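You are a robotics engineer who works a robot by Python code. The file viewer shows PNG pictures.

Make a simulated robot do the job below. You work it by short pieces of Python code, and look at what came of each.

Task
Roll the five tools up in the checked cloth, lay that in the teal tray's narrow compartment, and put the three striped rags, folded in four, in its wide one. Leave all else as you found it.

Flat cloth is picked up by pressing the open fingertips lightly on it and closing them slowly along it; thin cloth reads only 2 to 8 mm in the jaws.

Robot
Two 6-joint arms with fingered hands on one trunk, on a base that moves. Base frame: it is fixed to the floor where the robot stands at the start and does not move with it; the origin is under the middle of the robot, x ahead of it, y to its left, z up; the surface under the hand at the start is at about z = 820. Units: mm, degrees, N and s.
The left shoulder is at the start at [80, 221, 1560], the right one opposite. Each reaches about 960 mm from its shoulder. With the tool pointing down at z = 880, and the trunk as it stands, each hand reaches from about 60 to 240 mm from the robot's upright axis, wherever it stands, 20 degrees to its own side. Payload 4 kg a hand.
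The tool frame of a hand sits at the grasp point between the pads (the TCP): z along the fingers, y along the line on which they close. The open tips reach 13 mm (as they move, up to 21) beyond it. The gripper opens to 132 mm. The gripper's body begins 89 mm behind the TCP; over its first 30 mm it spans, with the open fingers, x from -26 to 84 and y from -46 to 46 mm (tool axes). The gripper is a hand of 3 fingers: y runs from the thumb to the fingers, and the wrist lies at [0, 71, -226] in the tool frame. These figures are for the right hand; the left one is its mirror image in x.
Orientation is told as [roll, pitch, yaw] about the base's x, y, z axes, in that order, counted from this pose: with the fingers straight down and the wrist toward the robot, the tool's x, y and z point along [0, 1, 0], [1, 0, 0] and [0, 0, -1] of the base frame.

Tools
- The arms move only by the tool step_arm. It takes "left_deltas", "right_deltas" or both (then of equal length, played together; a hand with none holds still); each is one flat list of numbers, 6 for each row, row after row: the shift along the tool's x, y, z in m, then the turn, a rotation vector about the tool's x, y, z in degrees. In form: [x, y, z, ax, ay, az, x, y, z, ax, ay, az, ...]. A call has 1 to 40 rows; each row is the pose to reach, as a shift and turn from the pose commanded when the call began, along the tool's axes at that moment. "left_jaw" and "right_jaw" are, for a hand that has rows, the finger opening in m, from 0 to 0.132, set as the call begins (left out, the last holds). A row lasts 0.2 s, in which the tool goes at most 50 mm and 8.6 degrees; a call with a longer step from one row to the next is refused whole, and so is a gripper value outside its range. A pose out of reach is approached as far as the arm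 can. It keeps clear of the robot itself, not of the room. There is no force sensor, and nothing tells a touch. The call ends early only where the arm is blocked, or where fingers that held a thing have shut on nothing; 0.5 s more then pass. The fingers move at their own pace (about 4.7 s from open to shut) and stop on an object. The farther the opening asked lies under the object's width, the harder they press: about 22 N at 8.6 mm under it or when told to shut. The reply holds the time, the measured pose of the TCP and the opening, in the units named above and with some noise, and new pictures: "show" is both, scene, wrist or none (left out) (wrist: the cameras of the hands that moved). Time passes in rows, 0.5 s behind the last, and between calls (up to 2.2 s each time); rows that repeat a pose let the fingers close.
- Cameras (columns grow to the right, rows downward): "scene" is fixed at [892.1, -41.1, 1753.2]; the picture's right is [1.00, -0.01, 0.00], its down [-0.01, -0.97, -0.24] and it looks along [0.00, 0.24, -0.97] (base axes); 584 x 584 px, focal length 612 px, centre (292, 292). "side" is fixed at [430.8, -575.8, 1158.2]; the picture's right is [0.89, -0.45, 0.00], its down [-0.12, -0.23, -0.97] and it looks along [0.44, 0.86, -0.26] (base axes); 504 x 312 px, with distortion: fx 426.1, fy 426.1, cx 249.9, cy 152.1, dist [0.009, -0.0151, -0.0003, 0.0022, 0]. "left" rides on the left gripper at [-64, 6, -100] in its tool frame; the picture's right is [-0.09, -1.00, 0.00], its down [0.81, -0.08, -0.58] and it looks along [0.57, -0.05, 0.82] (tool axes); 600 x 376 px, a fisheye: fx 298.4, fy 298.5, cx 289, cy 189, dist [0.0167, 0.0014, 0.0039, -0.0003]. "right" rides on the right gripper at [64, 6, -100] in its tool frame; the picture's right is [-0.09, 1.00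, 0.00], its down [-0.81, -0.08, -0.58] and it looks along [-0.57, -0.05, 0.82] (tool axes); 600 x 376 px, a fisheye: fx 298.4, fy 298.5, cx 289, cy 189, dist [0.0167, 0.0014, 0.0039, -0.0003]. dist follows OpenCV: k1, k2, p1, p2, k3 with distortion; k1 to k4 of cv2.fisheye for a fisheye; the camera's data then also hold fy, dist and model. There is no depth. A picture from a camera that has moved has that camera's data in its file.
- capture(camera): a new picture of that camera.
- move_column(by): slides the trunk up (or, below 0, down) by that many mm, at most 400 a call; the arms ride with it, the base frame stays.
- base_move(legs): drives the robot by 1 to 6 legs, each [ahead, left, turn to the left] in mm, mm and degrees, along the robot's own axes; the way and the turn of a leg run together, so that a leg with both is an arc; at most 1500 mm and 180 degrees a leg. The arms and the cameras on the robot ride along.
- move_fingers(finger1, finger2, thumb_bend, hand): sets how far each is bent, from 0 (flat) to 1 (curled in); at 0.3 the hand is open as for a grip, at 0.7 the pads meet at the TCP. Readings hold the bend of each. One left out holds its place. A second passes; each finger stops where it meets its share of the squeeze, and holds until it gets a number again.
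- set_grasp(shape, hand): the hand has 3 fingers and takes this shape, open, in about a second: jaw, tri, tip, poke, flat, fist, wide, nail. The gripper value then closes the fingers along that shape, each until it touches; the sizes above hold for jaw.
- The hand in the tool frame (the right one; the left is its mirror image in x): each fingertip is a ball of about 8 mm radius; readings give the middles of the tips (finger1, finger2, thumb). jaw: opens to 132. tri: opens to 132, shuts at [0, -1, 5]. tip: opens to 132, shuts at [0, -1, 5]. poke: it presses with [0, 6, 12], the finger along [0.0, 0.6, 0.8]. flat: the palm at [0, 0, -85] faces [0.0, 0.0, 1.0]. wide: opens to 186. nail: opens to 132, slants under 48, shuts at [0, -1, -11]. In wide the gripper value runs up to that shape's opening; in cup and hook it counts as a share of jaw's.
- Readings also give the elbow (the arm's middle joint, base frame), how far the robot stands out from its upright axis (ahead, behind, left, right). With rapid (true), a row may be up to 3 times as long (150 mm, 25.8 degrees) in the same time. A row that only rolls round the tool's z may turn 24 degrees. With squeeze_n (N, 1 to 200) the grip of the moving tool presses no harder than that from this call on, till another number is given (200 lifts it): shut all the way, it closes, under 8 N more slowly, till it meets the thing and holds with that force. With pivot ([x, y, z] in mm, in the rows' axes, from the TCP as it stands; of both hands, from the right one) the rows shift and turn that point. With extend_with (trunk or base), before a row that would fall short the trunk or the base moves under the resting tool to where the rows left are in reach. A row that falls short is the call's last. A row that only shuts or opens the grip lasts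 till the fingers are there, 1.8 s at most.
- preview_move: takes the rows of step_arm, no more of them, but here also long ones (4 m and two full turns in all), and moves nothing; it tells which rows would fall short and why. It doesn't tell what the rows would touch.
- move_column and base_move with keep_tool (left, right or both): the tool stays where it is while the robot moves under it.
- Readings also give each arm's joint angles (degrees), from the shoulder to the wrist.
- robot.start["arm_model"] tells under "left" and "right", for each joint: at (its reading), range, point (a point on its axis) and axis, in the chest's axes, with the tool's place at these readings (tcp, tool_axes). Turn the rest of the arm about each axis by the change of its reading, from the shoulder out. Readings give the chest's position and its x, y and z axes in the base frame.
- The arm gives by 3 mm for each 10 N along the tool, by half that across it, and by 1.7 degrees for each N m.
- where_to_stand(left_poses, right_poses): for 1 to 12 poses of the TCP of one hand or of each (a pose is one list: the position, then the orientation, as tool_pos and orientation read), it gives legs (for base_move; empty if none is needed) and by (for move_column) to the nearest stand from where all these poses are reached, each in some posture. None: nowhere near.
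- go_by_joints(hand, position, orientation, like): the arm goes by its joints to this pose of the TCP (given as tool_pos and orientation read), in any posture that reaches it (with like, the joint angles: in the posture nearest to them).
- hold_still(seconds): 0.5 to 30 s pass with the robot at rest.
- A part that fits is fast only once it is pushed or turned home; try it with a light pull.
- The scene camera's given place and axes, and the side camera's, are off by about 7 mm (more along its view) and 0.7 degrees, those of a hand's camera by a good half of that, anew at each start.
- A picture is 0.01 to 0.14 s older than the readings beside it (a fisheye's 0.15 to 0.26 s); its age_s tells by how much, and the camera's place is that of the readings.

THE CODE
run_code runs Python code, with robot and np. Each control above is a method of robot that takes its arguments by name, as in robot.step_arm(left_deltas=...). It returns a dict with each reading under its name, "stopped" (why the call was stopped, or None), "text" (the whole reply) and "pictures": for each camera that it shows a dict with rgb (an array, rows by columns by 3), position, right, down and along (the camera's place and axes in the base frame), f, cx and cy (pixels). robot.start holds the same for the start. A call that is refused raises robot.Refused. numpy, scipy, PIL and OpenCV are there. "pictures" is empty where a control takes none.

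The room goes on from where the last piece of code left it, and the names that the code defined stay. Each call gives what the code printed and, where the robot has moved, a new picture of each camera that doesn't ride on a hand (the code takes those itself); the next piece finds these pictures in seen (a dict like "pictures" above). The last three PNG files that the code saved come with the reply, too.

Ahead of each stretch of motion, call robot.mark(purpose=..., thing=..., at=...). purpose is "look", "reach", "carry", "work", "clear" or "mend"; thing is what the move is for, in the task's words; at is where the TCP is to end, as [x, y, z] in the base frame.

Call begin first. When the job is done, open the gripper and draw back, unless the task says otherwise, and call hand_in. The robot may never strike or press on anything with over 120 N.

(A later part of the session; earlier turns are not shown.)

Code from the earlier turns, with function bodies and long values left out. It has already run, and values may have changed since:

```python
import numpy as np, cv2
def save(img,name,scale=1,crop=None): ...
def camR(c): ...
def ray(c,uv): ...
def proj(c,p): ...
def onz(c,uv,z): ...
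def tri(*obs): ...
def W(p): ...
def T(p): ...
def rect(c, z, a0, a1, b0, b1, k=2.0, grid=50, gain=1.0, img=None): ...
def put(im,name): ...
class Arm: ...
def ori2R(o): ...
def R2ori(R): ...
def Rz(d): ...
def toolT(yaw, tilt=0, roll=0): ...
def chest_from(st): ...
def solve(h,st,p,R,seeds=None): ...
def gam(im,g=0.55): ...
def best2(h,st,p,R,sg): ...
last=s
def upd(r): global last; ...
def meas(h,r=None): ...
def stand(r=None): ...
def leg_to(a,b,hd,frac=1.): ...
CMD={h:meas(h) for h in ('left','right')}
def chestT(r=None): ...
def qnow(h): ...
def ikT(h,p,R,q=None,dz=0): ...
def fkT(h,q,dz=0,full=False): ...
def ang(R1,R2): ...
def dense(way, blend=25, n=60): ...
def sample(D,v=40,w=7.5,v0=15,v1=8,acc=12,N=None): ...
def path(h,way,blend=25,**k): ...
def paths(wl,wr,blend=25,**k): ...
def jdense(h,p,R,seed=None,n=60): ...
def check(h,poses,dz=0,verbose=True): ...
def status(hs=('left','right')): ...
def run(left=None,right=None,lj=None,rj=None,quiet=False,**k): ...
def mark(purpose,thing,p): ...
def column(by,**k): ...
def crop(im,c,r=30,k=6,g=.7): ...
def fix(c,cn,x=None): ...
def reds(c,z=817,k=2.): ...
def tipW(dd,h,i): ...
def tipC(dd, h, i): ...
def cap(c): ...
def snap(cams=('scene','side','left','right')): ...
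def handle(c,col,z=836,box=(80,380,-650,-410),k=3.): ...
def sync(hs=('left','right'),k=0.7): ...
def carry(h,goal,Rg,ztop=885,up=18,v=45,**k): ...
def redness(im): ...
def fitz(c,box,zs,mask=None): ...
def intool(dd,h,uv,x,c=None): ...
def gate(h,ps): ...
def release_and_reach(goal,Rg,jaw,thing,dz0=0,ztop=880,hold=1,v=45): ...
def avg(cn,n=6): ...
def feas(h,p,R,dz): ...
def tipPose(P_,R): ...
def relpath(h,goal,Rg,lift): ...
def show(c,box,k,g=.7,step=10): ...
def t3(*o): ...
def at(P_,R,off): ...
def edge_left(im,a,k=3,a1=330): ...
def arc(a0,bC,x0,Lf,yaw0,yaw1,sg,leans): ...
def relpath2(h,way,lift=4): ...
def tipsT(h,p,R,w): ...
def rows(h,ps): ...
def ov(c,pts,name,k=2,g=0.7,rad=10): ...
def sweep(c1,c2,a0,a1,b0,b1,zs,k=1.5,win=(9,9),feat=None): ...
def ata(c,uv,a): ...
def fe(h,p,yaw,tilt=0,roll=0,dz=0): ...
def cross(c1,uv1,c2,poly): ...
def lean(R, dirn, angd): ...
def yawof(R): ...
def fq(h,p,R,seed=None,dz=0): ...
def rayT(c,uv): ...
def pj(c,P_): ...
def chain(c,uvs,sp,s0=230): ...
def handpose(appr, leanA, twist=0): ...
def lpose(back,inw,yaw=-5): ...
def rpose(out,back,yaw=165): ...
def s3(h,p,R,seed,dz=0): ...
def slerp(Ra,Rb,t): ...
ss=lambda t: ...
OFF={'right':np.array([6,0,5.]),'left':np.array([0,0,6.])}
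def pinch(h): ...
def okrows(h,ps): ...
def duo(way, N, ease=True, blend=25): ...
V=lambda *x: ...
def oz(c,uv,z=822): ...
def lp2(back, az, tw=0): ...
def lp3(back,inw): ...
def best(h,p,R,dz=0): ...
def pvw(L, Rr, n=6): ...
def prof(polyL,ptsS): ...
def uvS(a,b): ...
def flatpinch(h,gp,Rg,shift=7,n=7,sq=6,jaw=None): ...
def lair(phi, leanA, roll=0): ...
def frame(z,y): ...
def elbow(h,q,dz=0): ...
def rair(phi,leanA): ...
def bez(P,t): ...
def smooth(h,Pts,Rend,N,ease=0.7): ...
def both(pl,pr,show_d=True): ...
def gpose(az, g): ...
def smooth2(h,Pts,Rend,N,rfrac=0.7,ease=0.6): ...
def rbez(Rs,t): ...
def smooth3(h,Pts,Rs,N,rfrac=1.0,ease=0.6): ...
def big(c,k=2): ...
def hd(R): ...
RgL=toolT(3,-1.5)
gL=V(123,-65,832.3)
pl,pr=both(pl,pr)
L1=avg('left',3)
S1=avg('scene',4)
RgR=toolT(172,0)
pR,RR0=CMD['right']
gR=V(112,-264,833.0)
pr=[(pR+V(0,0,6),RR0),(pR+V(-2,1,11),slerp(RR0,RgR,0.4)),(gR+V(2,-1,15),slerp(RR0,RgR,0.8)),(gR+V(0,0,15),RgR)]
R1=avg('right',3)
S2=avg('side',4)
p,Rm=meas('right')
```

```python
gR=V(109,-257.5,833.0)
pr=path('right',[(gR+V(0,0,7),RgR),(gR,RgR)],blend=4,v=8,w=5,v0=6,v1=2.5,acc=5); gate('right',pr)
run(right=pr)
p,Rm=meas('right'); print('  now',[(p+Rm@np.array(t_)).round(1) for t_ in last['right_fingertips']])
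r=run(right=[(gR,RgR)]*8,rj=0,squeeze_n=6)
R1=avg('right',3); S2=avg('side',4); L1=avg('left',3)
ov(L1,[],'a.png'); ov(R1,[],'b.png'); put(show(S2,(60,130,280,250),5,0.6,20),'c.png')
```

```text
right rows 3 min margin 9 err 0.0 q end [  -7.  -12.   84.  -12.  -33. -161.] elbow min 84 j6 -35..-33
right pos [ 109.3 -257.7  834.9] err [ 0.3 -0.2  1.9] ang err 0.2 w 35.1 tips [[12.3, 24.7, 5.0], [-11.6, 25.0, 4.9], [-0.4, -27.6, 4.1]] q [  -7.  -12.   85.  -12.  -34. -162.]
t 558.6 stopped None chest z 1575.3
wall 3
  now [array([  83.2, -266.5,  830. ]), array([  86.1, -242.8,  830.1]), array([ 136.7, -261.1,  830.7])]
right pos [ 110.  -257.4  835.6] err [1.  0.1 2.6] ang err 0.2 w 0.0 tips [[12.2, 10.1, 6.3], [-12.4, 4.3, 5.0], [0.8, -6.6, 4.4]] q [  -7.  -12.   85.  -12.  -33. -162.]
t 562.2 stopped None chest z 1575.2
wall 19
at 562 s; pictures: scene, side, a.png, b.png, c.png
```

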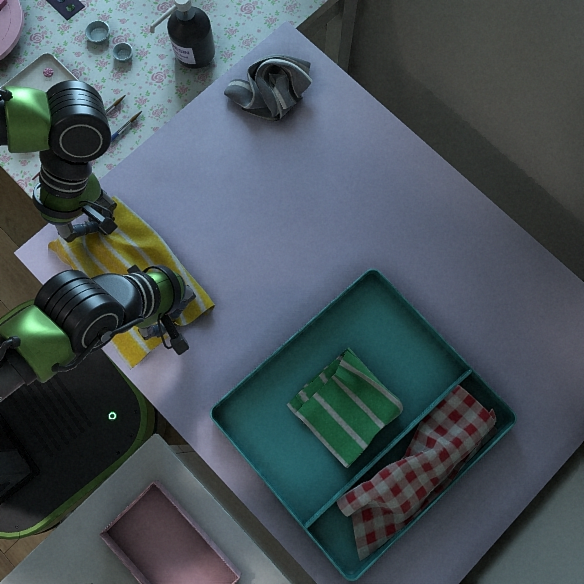

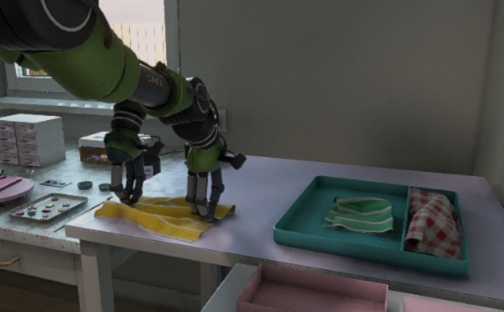

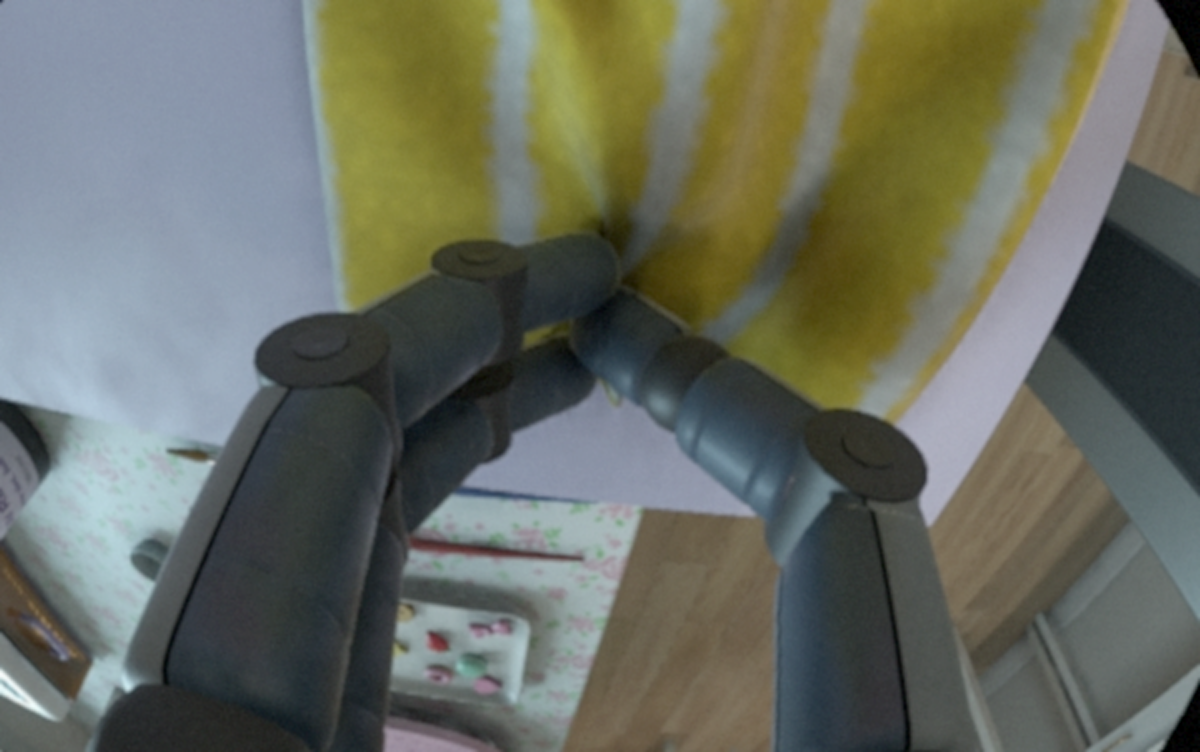

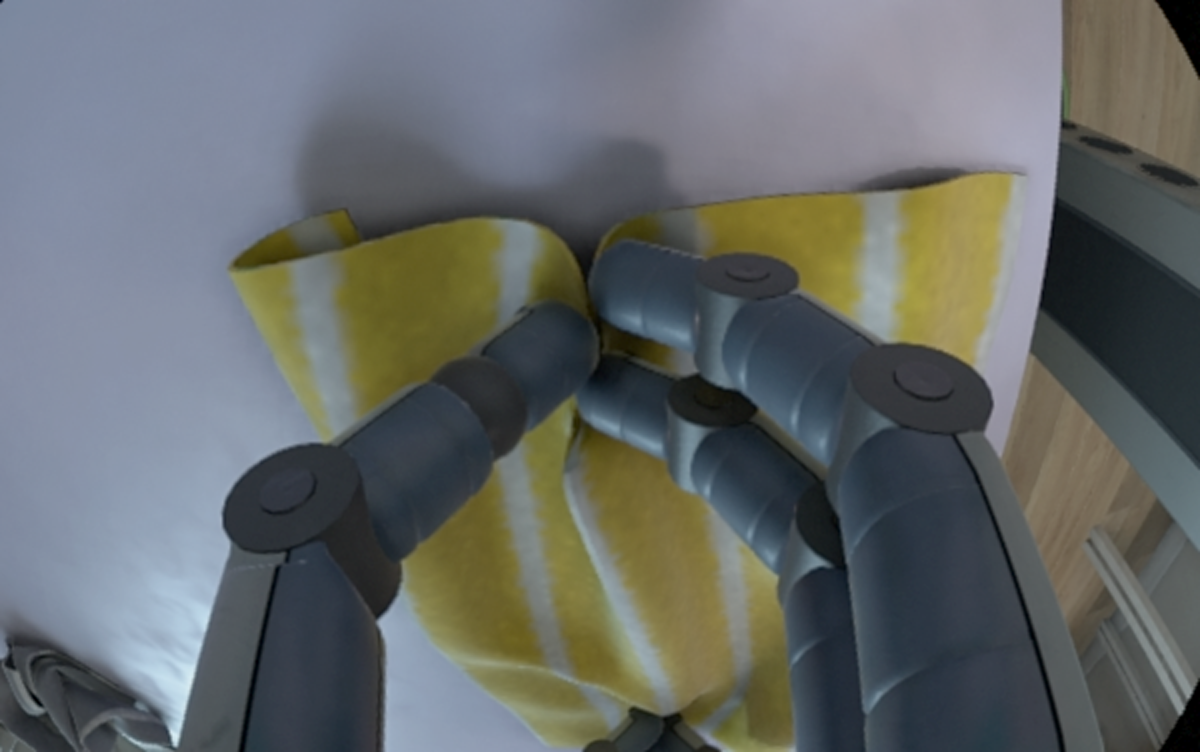

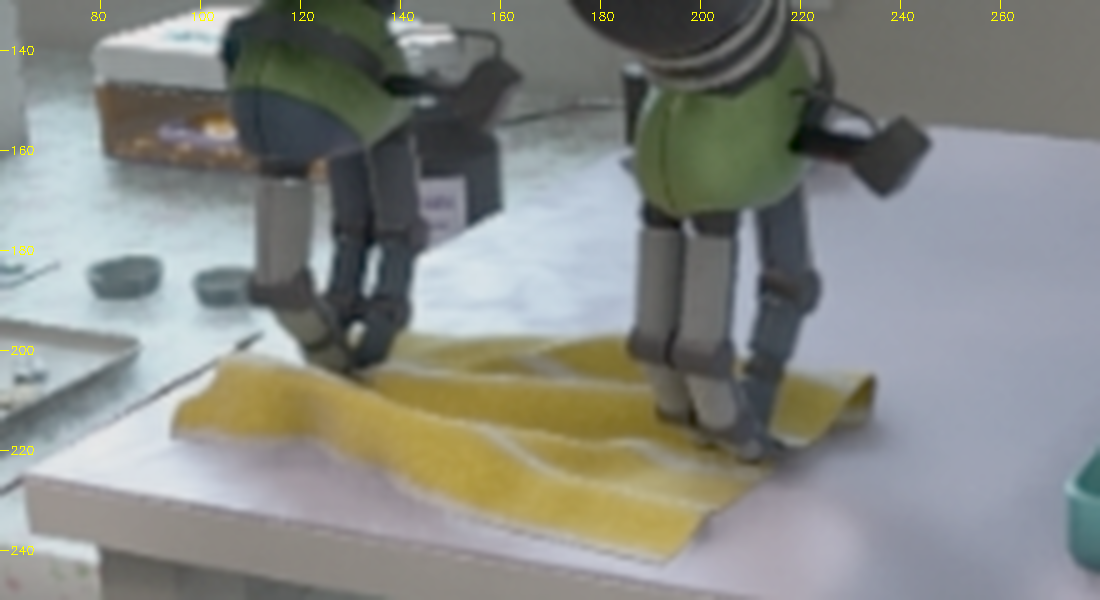

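```python
pL,RL0=CMD['left']; pR,RR0=CMD['right']
pre_l=[(pL+V(0,0,z_),RL0) for z_ in (2.5,5)]; pre_r=[(pR+V(0,0,z_),RR0) for z_ in (2,4)]
sv=dict(CMD); CMD['left']=pre_l[-1]; CMD['right']=pre_r[-1]
way=[(V(110,-260,850),toolT(171,0,1),V(117,-63,850),lean(toolT(4),172,6)),(V(108,-262,885),toolT(170,0,2),V(110,-61,885),lean(toolT(6),168,14))]
pl,pr=duo(way,6,blend=15)
CMD.update(sv)
pl,pr=both(pre_l+pl,pre_r+pr)
mark('work','yellow striped rag',V(108,-262,960))
r=run(left=pl,right=pr,lj=0,rj=0,squeeze_n=10)
R1=avg('right',3); S2=avg('side',4); L1=avg('left',3)
ov(L1,[],'a.png'); ov(R1,[],'b.png'); put(show(S2,(60,130,280,250),5,0.6,20),'c.png')
```

```text
(np.float64(11.5), np.float64(2.7)) (np.float64(11.4), np.float64(0.7))
left rows 6 min margin 13 err 0.0 q end [ -30.    3.   80.   20. -101.   40.] elbow min 54 j6 -102..-100
right rows 6 min margin 7 err 0.0 q end [  -5.  -15.   96.   -8.  -42. -165.] elbow min 86 j6 -42..-35
8 (np.float64(11.5), np.float64(2.7)) (np.float64(11.4), np.float64(0.7))
left rows 8 min margin 13 err 0.0 q end [ -30.    3.   80.   20. -101.   40.] elbow min 48 j6 -102..-99
right rows 8 min margin 7 err 0.0 q end [  -5.  -15.   96.   -8.  -42. -165.] elbow min 84 j6 -42..-33
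[193, 193, 194, 196, 198, 199, 200, 201]
every row is in reach
left pos [111.1 -61.9 890.4] err [ 1.3 -1.2  0.3] ang err 0.3 w 0.0 tips [[-11.3, 2.4, 4.7], [12.6, 2.6, 4.4], [0.3, -5.9, 3.7]] q [ -30.    2.   81.   20. -101.   40.]
right pos [ 106.6 -262.5  889.6] err [-0.4 -0.5 -0.4] ang err 0.2 w 0.0 tips [[11.3, 6.0, 5.3], [-11.4, 3.1, 4.9], [0.4, -4.1, 3.3]] q [  -5.  -16.   97.   -7.  -42. -166.]
t 565.2 stopped None chest z 1575.2
wall 9
at 565 s; pictures: scene, side, a.png, b.png, c.png
```

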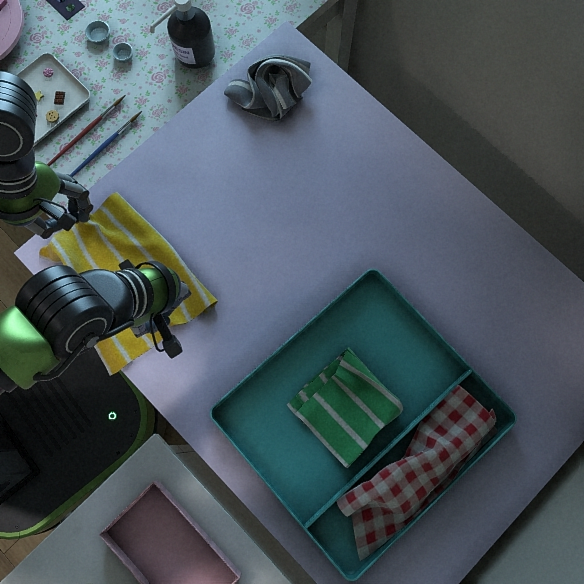

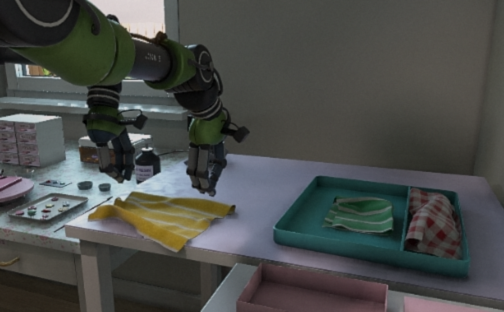

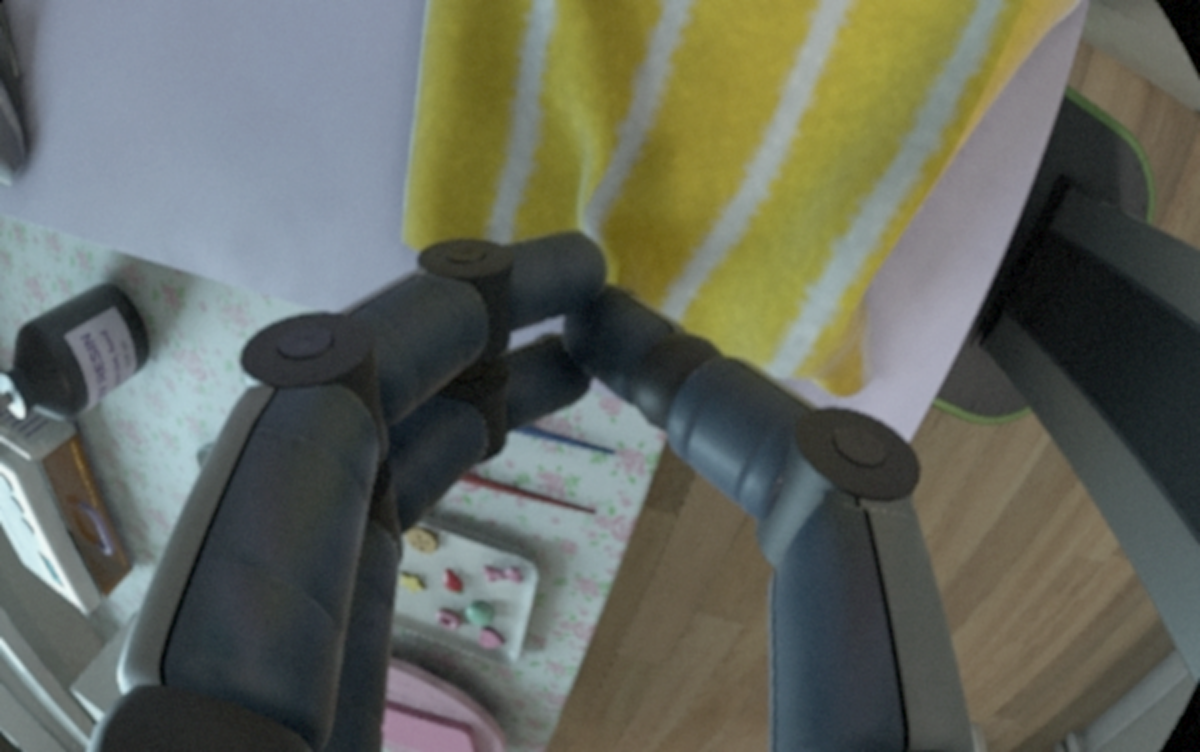

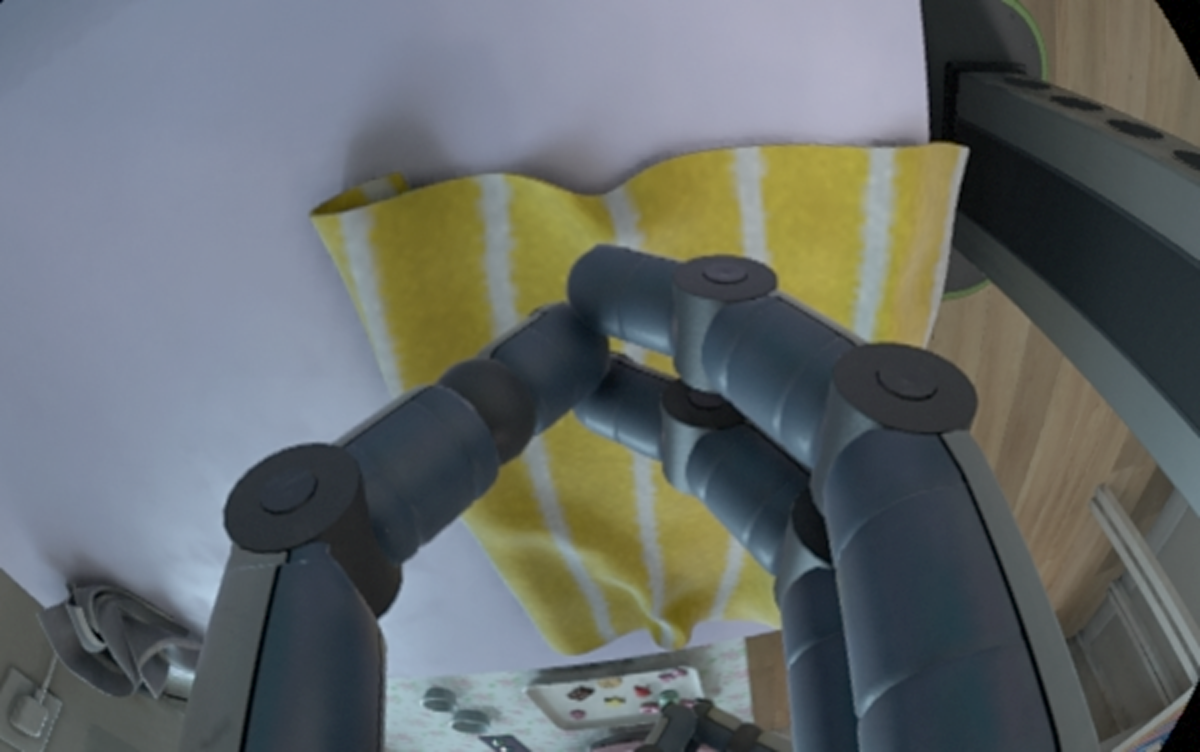

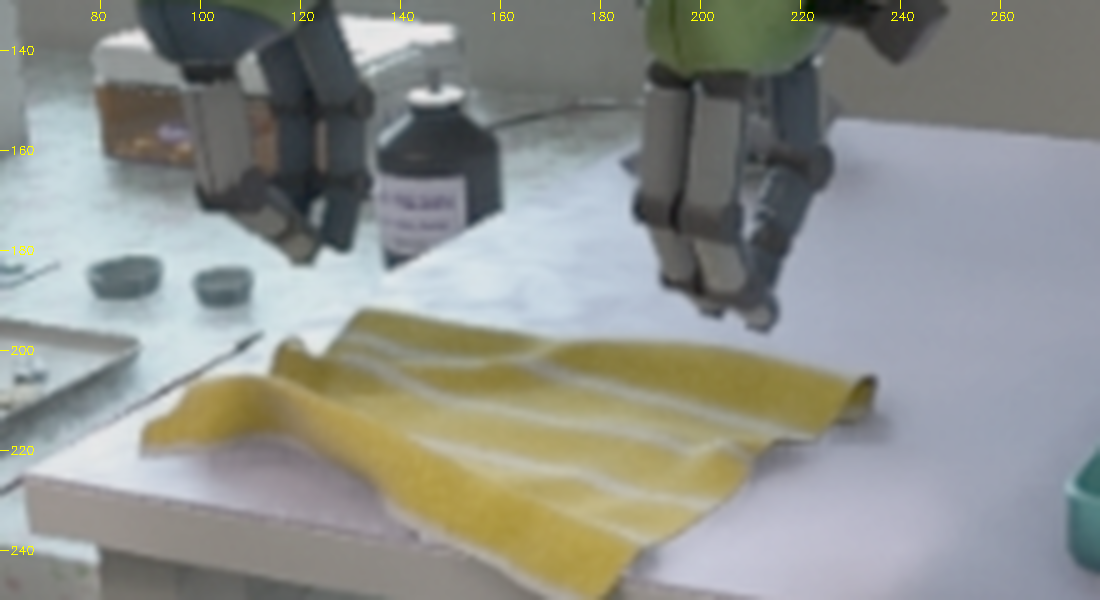

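```python
put(rect(R1,823,-30,210,-310,-100,4.2,20,1.2),'a.png'); put(rect(L1,823,-30,210,-170,-10,4.2,20,1.2),'b.png')
S1=avg('scene',4); put(rect(S1,823,-30,230,-330,-0,3.4,20,1.2),'c.png')
```

```text
at 565 s; pictures: a.png, b.png, c.png
```

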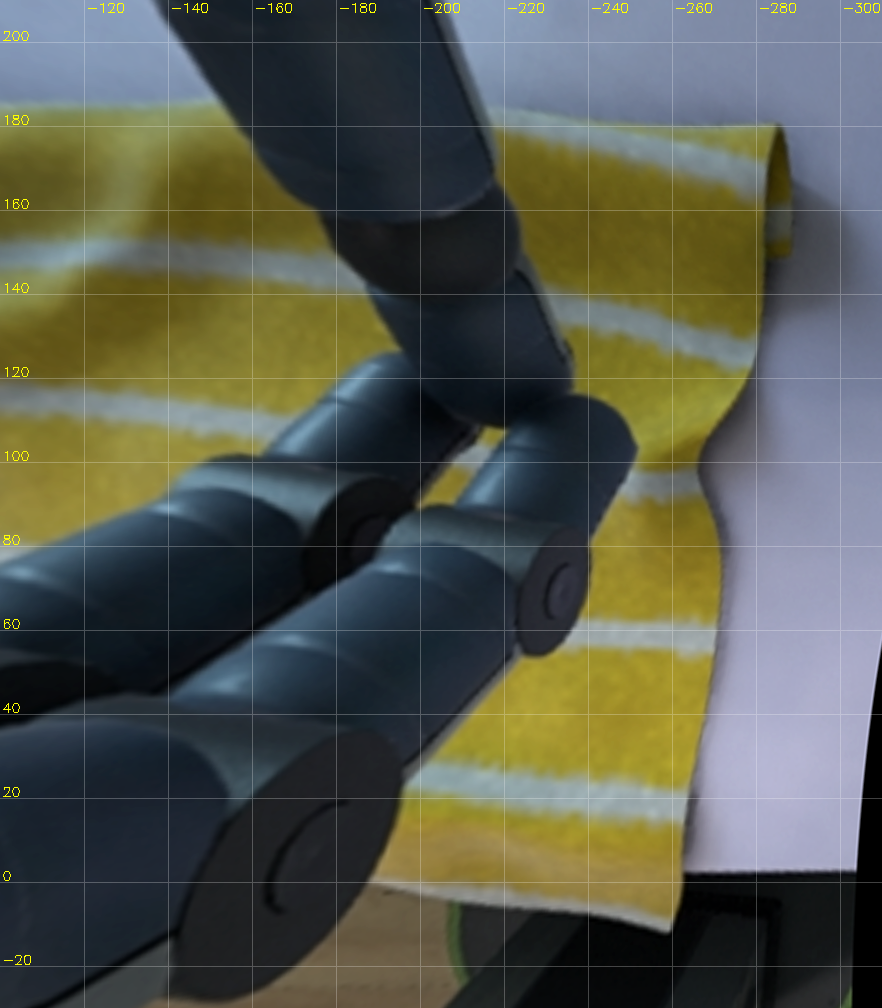

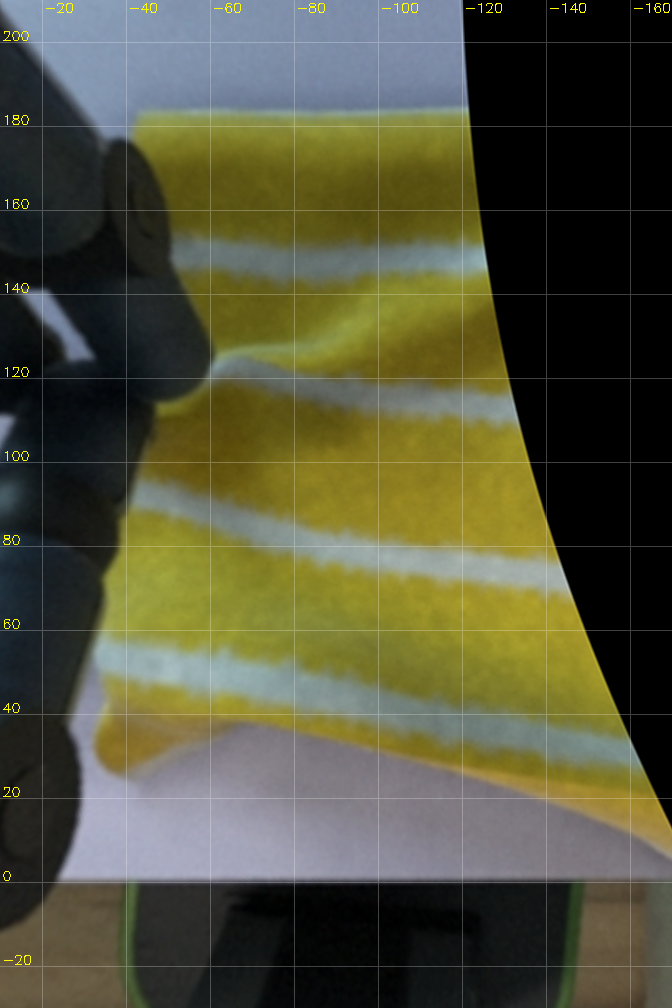

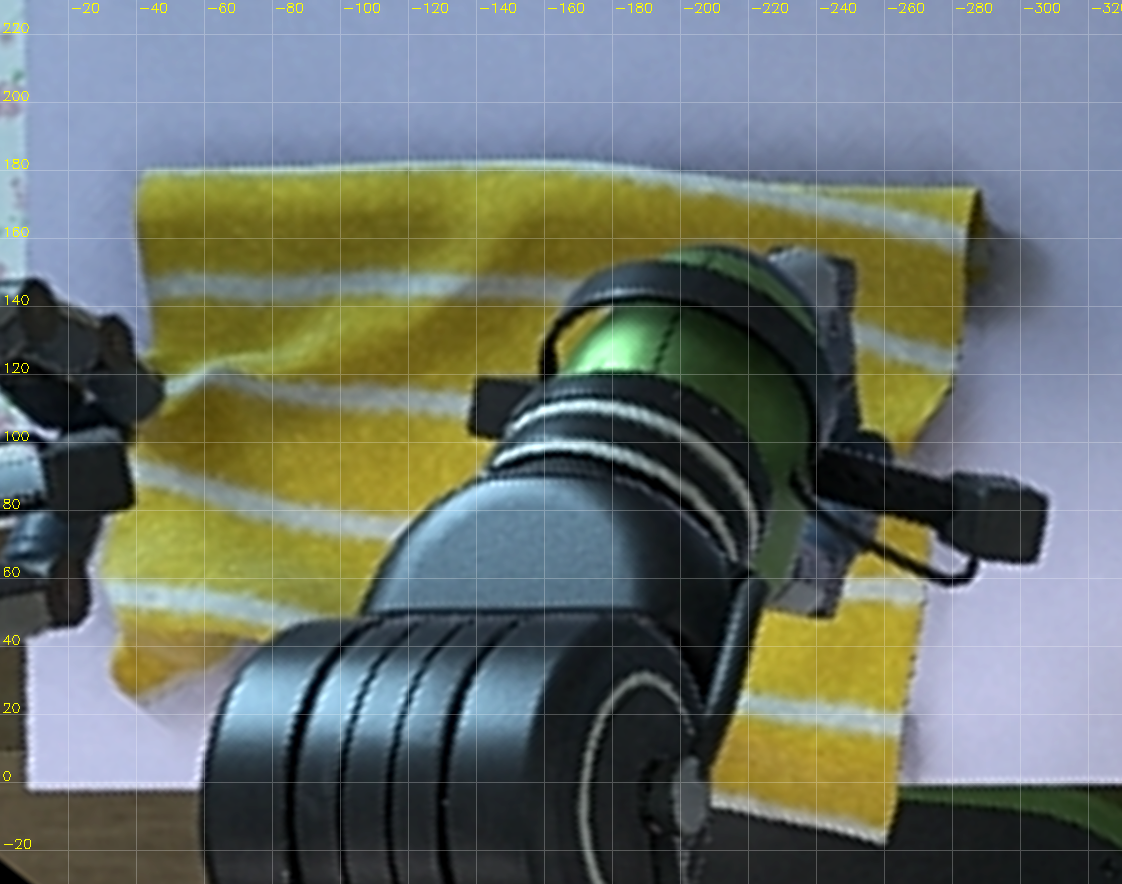

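```python
RgL=toolT(-4,0); RgR=toolT(173,0)
gL=V(120.5,-65,831.9); gR=V(98,-252,832.8)
pl=path('left',[(gL+V(0,0,30),RgL),(gL+V(0,0,8),RgL),(gL,RgL)],blend=6,v=9,w=3.5,v0=4,v1=2.5,acc=3); pr=path('right',[(gR+V(0,0,30),RgR),(gR+V(0,0,8),RgR),(gR,RgR)],blend=6,v=9,w=3.5,v0=4,v1=2.5,acc=3)
pl,pr=both(pl,pr)
mark('mend','yellow striped rag',gR)
run(left=pl,right=pr,lj=42,rj=50)
for h in ('left','right'):
    p,Rm=meas(h); print('  now',[(p+Rm@np.array(t_)).round(1) for t_ in last[h+'_fingertips']])
R1=avg('right',3); S2=avg('side',4); L1=avg('left',3)
ov(L1,[],'a.png'); ov(R1,[],'b.png'); put(show(S2,(60,130,280,250),5,0.6,20),'c.png')
```

```text
10 (np.float64(8.9), np.float64(3.5)) (np.float64(8.5), np.float64(1.0))
left rows 10 min margin 8 err 0.0 q end [ -28.   21.   43.   18. -100.   26.] elbow min 43 j6 -107..-100
right rows 10 min margin 7 err 0.0 q end [  -8.  -13.   85.  -13.  -33. -161.] elbow min 85 j6 -42..-33
[200, 197, 194, 191, 189, 189, 188, 188, 188, 188]
every row is in reach
left pos [122.6 -66.2 835.4] err [ 2.1 -1.2  3.5] ang err 0.6 w 42.0 tips [[-11.8, 27.7, 4.9], [11.0, 28.1, 4.4], [-0.6, -30.2, 4.1]] q [ -28.   20.   46.   19. -101.   27.]
right pos [  98.8 -252.2  834.8] err [ 0.8 -0.2  2. ] ang err 0.4 w 50.1 tips [[11.9, 32.5, 5.0], [-12.2, 32.8, 5.0], [-0.5, -33.8, 4.0]] q [  -8.  -14.   86.  -11.  -33. -163.]
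t 567.8 stopped None chest z 1575.4
wall 5
  now [array([149.5, -79.9, 830.8]), array([151.4, -57.1, 831.3]), array([ 92.5, -64.8, 831. ])]
  now [array([  65.1, -260.1,  829.9]), array([  67.7, -236.2,  830. ]), array([ 132.4, -255.7,  830.6])]
at 568 s; pictures: scene, side, a.png, b.png, c.png
```

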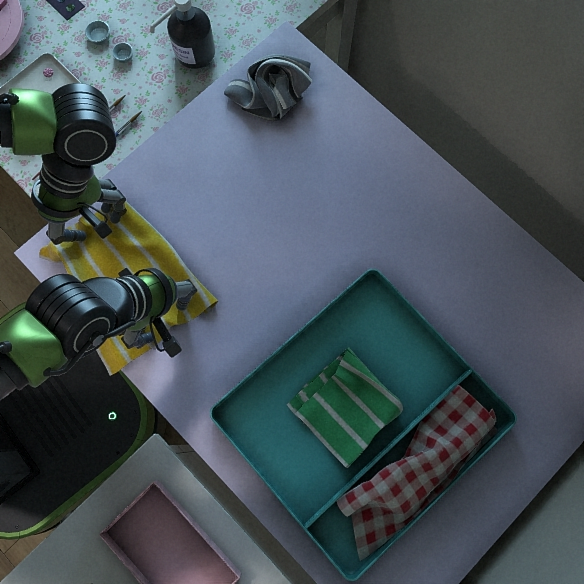

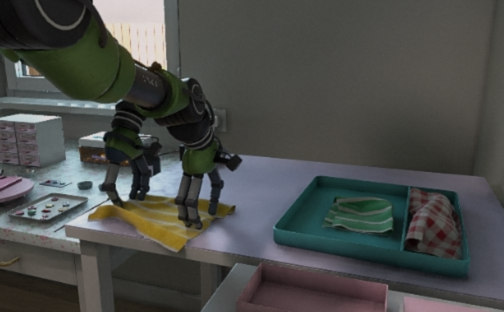

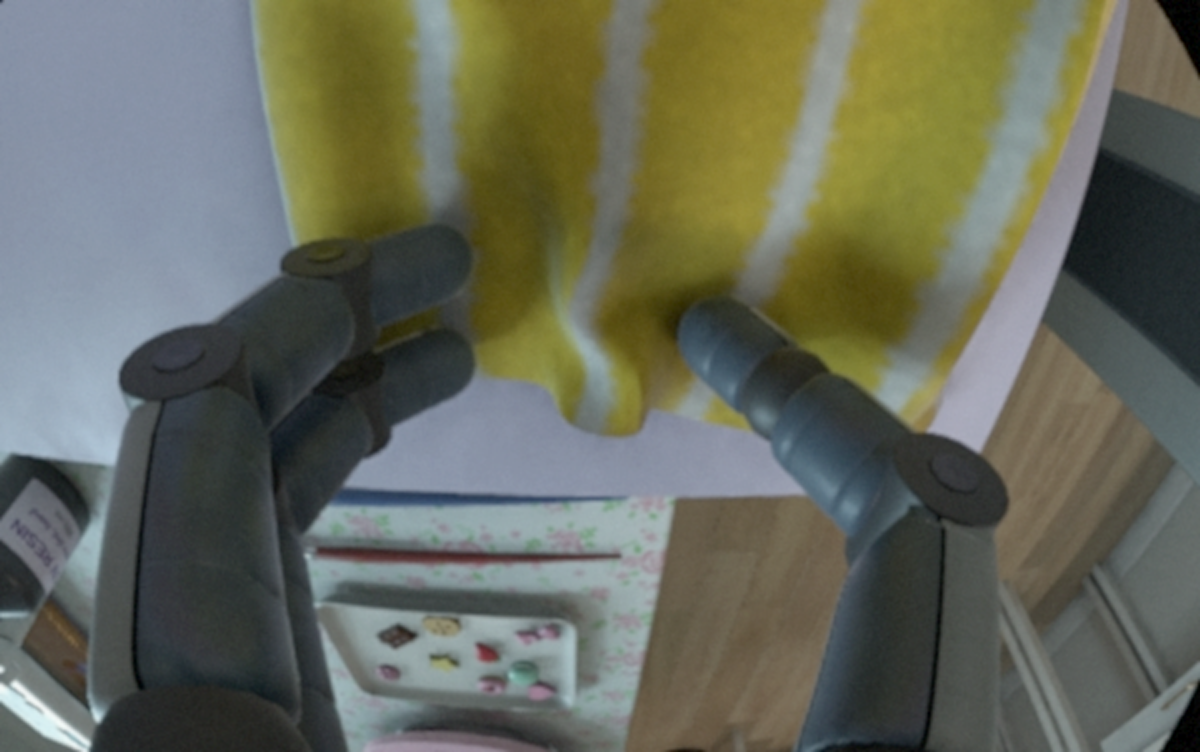

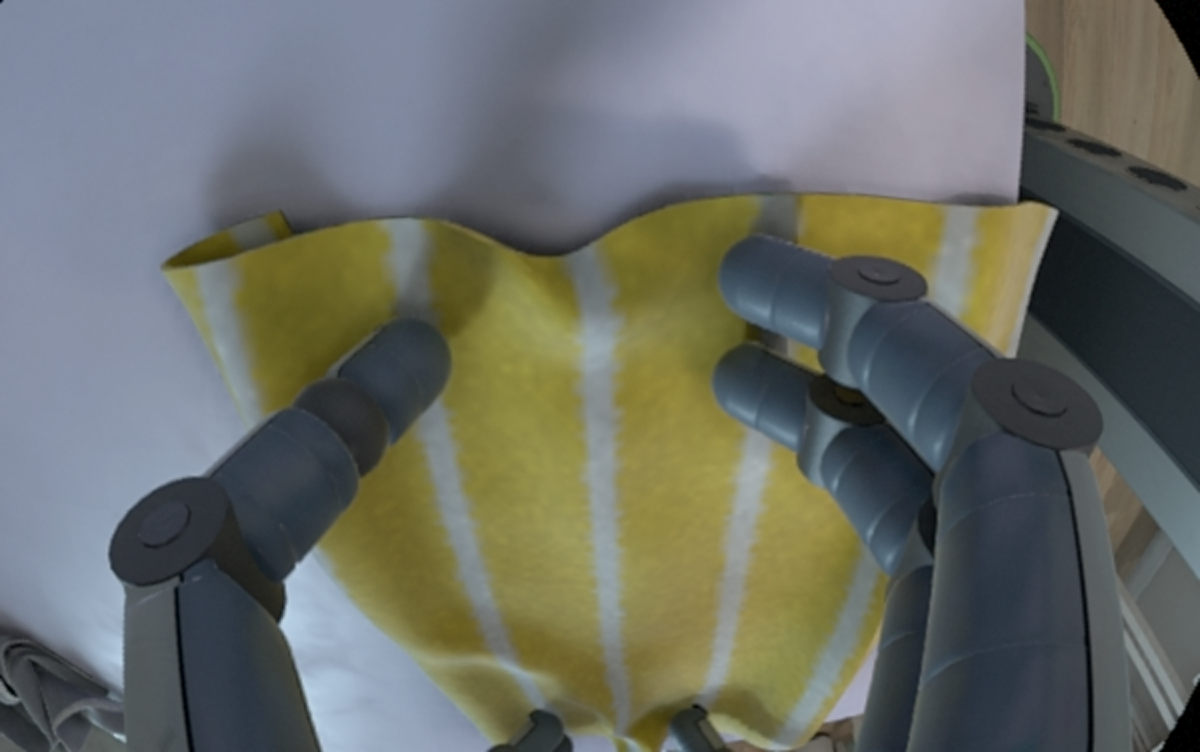

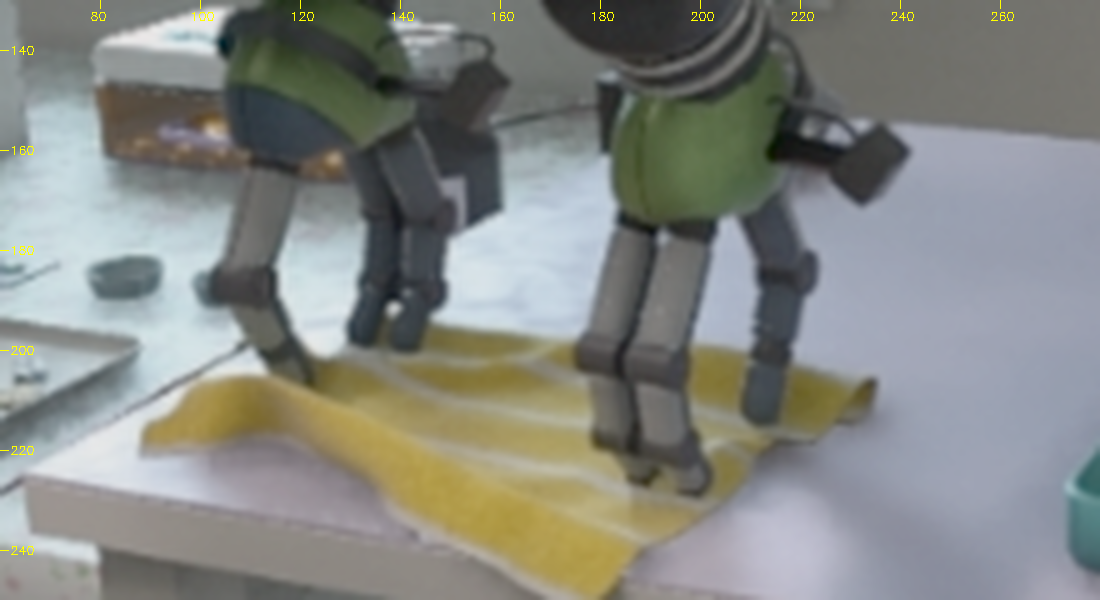

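```python
RgL2=toolT(-4,0.8); RgR2=toolT(173,0.2)
r=run(left=[(gL,RgL2)]*11,right=[(gR,RgR2)]*11,lj=0,rj=0,squeeze_n=7)
R1=avg('right',3); S2=avg('side',4); L1=avg('left',3)
ov(L1,[],'a.png'); ov(R1,[],'b.png'); put(show(S2,(60,130,280,250),5,0.6,20),'c.png')
```

```text
left pos [123.1 -67.3 835.4] err [ 2.6 -2.3  3.5] ang err 0.4 w 2.9 tips [[-11.3, 6.0, 4.8], [11.0, 12.2, 4.7], [0.1, -8.1, 2.6]] q [ -28.   21.   44.   19. -101.   26.]
right pos [  99.  -252.4  835.6] err [ 1.  -0.4  2.8] ang err 0.4 w 0.0 tips [[12.1, 8.3, 6.4], [-12.6, 10.8, 5.8], [-0.4, -8.8, 4.6]] q [  -8.  -14.   86.  -11.  -33. -163.]
t 570.7 stopped None chest z 1575.3
wall 13
at 571 s; pictures: scene, side, a.png, b.png, c.png
```

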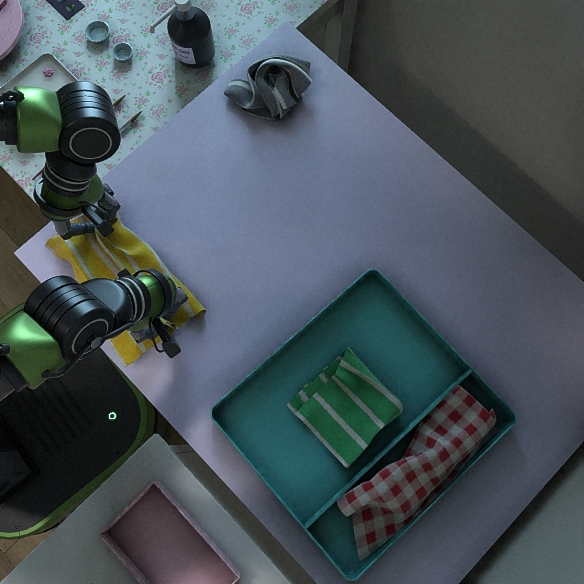

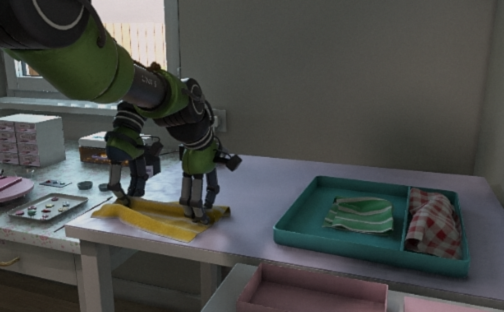

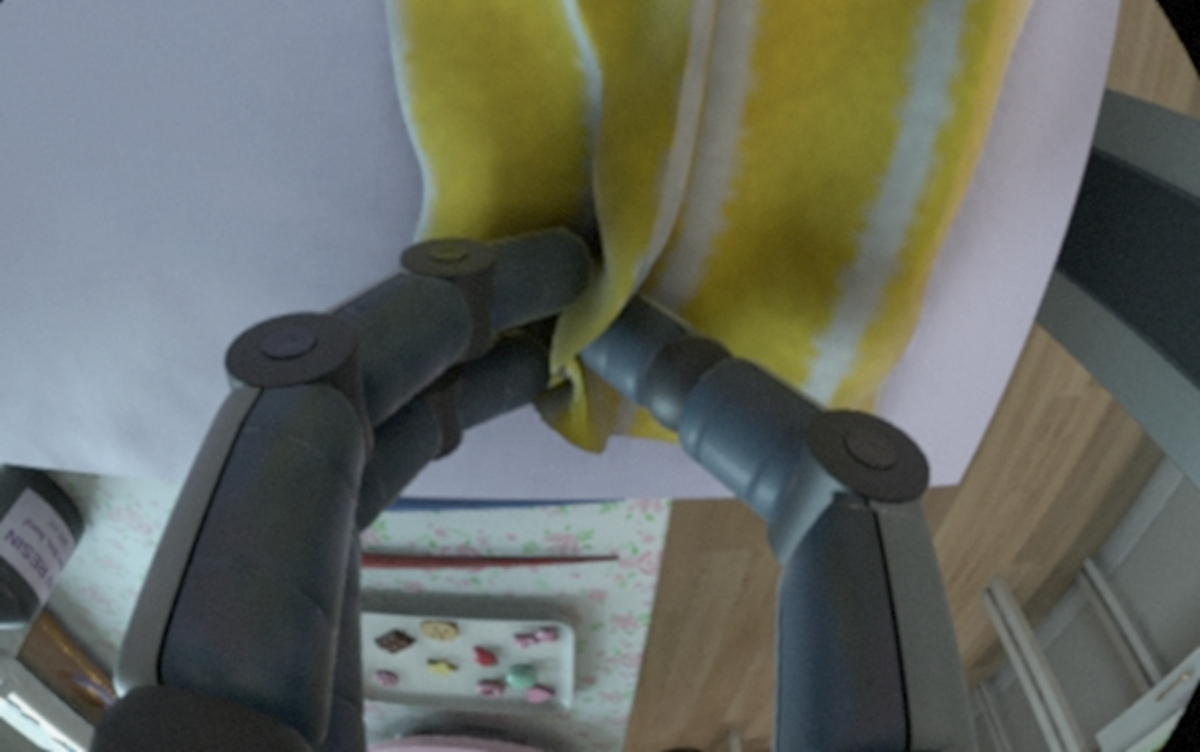

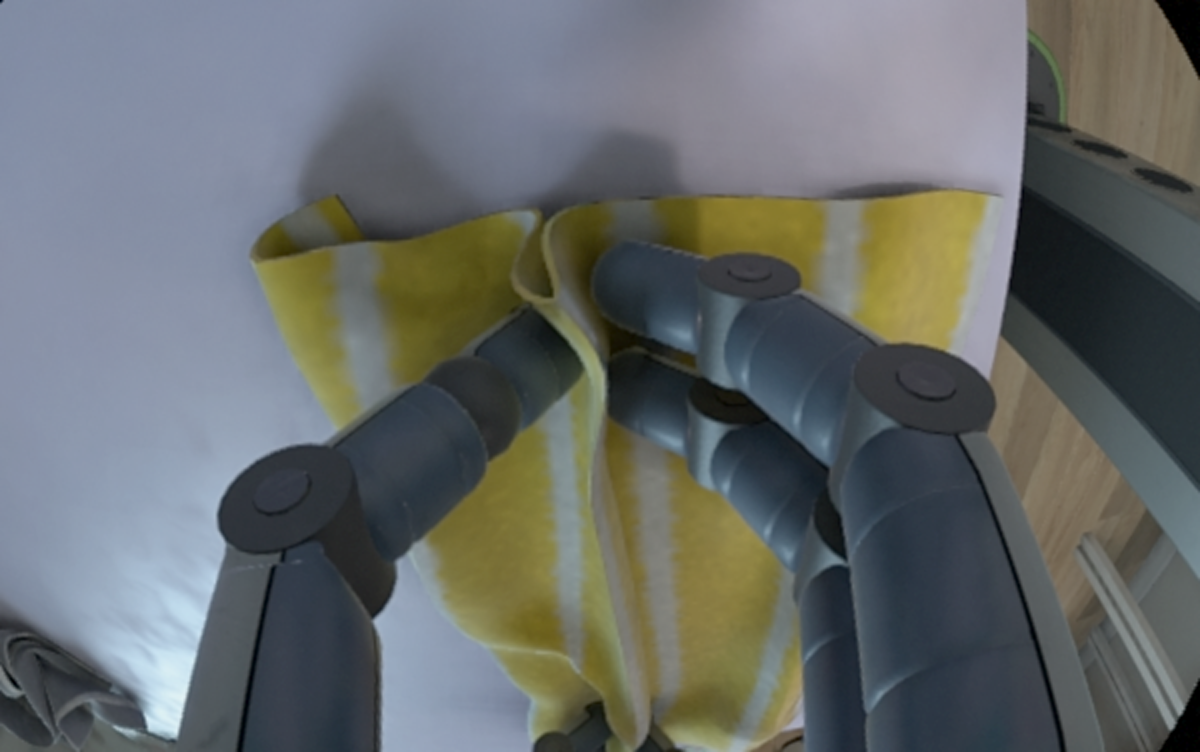

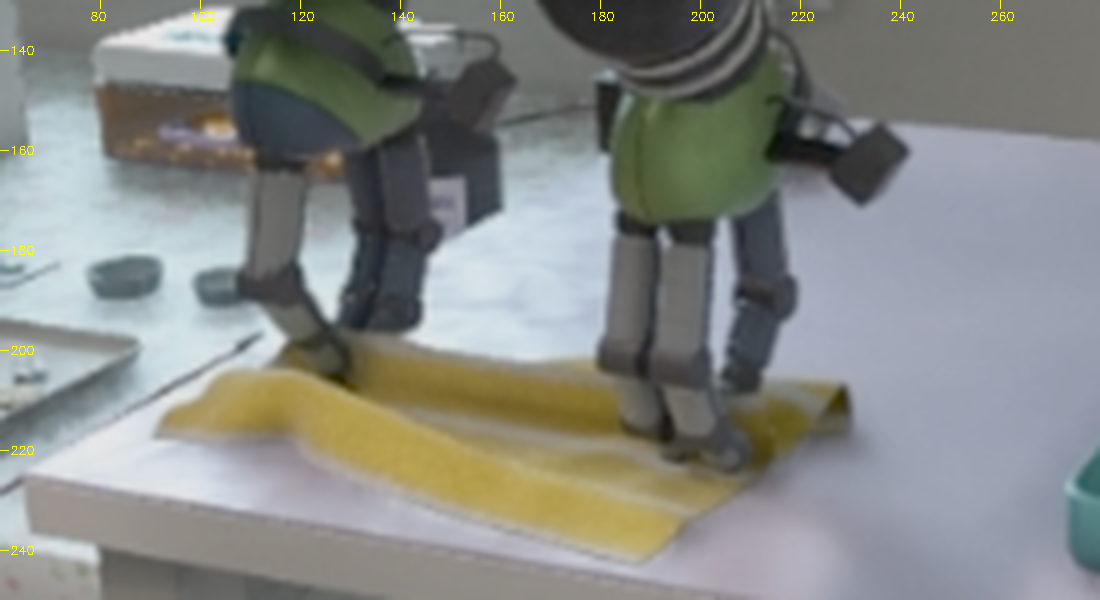

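```python
OFF['left']=V(0,0,5); OFF['right']=V(0,0,5)
pL,RL0=CMD['left']; pR,RR0=CMD['right']
pre_l=[(pL+V(0,0,z_),RL0) for z_ in (2.5,5)]; pre_r=[(pR+V(0,0,z_),RR0) for z_ in (2,4)]
sv=dict(CMD); CMD['left']=pre_l[-1]; CMD['right']=pre_r[-1]
way=[(V(99,-254,858),toolT(172,0,1),V(116,-65,858),lean(toolT(-1),172,8)),(V(98,-258,950),toolT(168,0,3),V(98,-63,950),lean(toolT(6),165,22))]
pl,pr=duo(way,10,blend=20)
CMD.update(sv)
pl,pr=both(pre_l+pl,pre_r+pr)
mark('work','yellow striped rag',V(98,-258,955))
r=run(left=pl,right=pr,lj=0,rj=0,squeeze_n=10)
R1=avg('right',3); S2=avg('side',4); L1=avg('left',3)
ov(L1,[],'a.png'); ov(R1,[],'b.png'); put(show(S2,(60,100,280,250),5,0.6,20),'c.png')
```

```text
(np.float64(15.5), np.float64(3.5)) (np.float64(15.2), np.float64(0.7))
left rows 10 min margin 11 err 0.0 q end [ -32.   -5.   99.   19. -104.   44.] elbow min 51 j6 -104..-103
right rows 10 min margin 8 err 0.0 q end [  -6.  -18.  110.   -8.  -52. -164.] elbow min 87 j6 -52..-34
12 (np.float64(15.5), np.float64(3.5)) (np.float64(15.2), np.float64(0.7))
left rows 12 min margin 11 err 0.0 q end [ -32.   -5.   99.   19. -104.   44.] elbow min 42 j6 -104..-101
right rows 12 min margin 8 err 0.0 q end [  -6.  -18.  110.   -8.  -52. -164.] elbow min 85 j6 -52..-33
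[188, 188, 189, 189, 190, 191, 191, 192, 193, 194, 195, 195]
every row is in reach
left pos [ 97.4 -64.2 955.7] err [ 1.2 -1.7  1.1] ang err 0.3 w 1.0 tips [[-11.3, 6.0, 4.8], [12.0, 8.4, 3.2], [0.7, -5.7, 3.0]] q [ -33.   -5.  100.   19. -103.   44.]
right pos [  97.7 -258.1  955.1] err [-0.2  0.1  0.1] ang err 0.1 w 0.0 tips [[11.6, 9.4, 4.8], [-12.0, 10.5, 5.5], [-0.1, -6.4, 3.8]] q [  -6.  -19.  111.   -7.  -52. -164.]
t 573.7 stopped None chest z 1575.2
wall 19
at 575 s; pictures: scene, side, a.png, b.png, c.png
```

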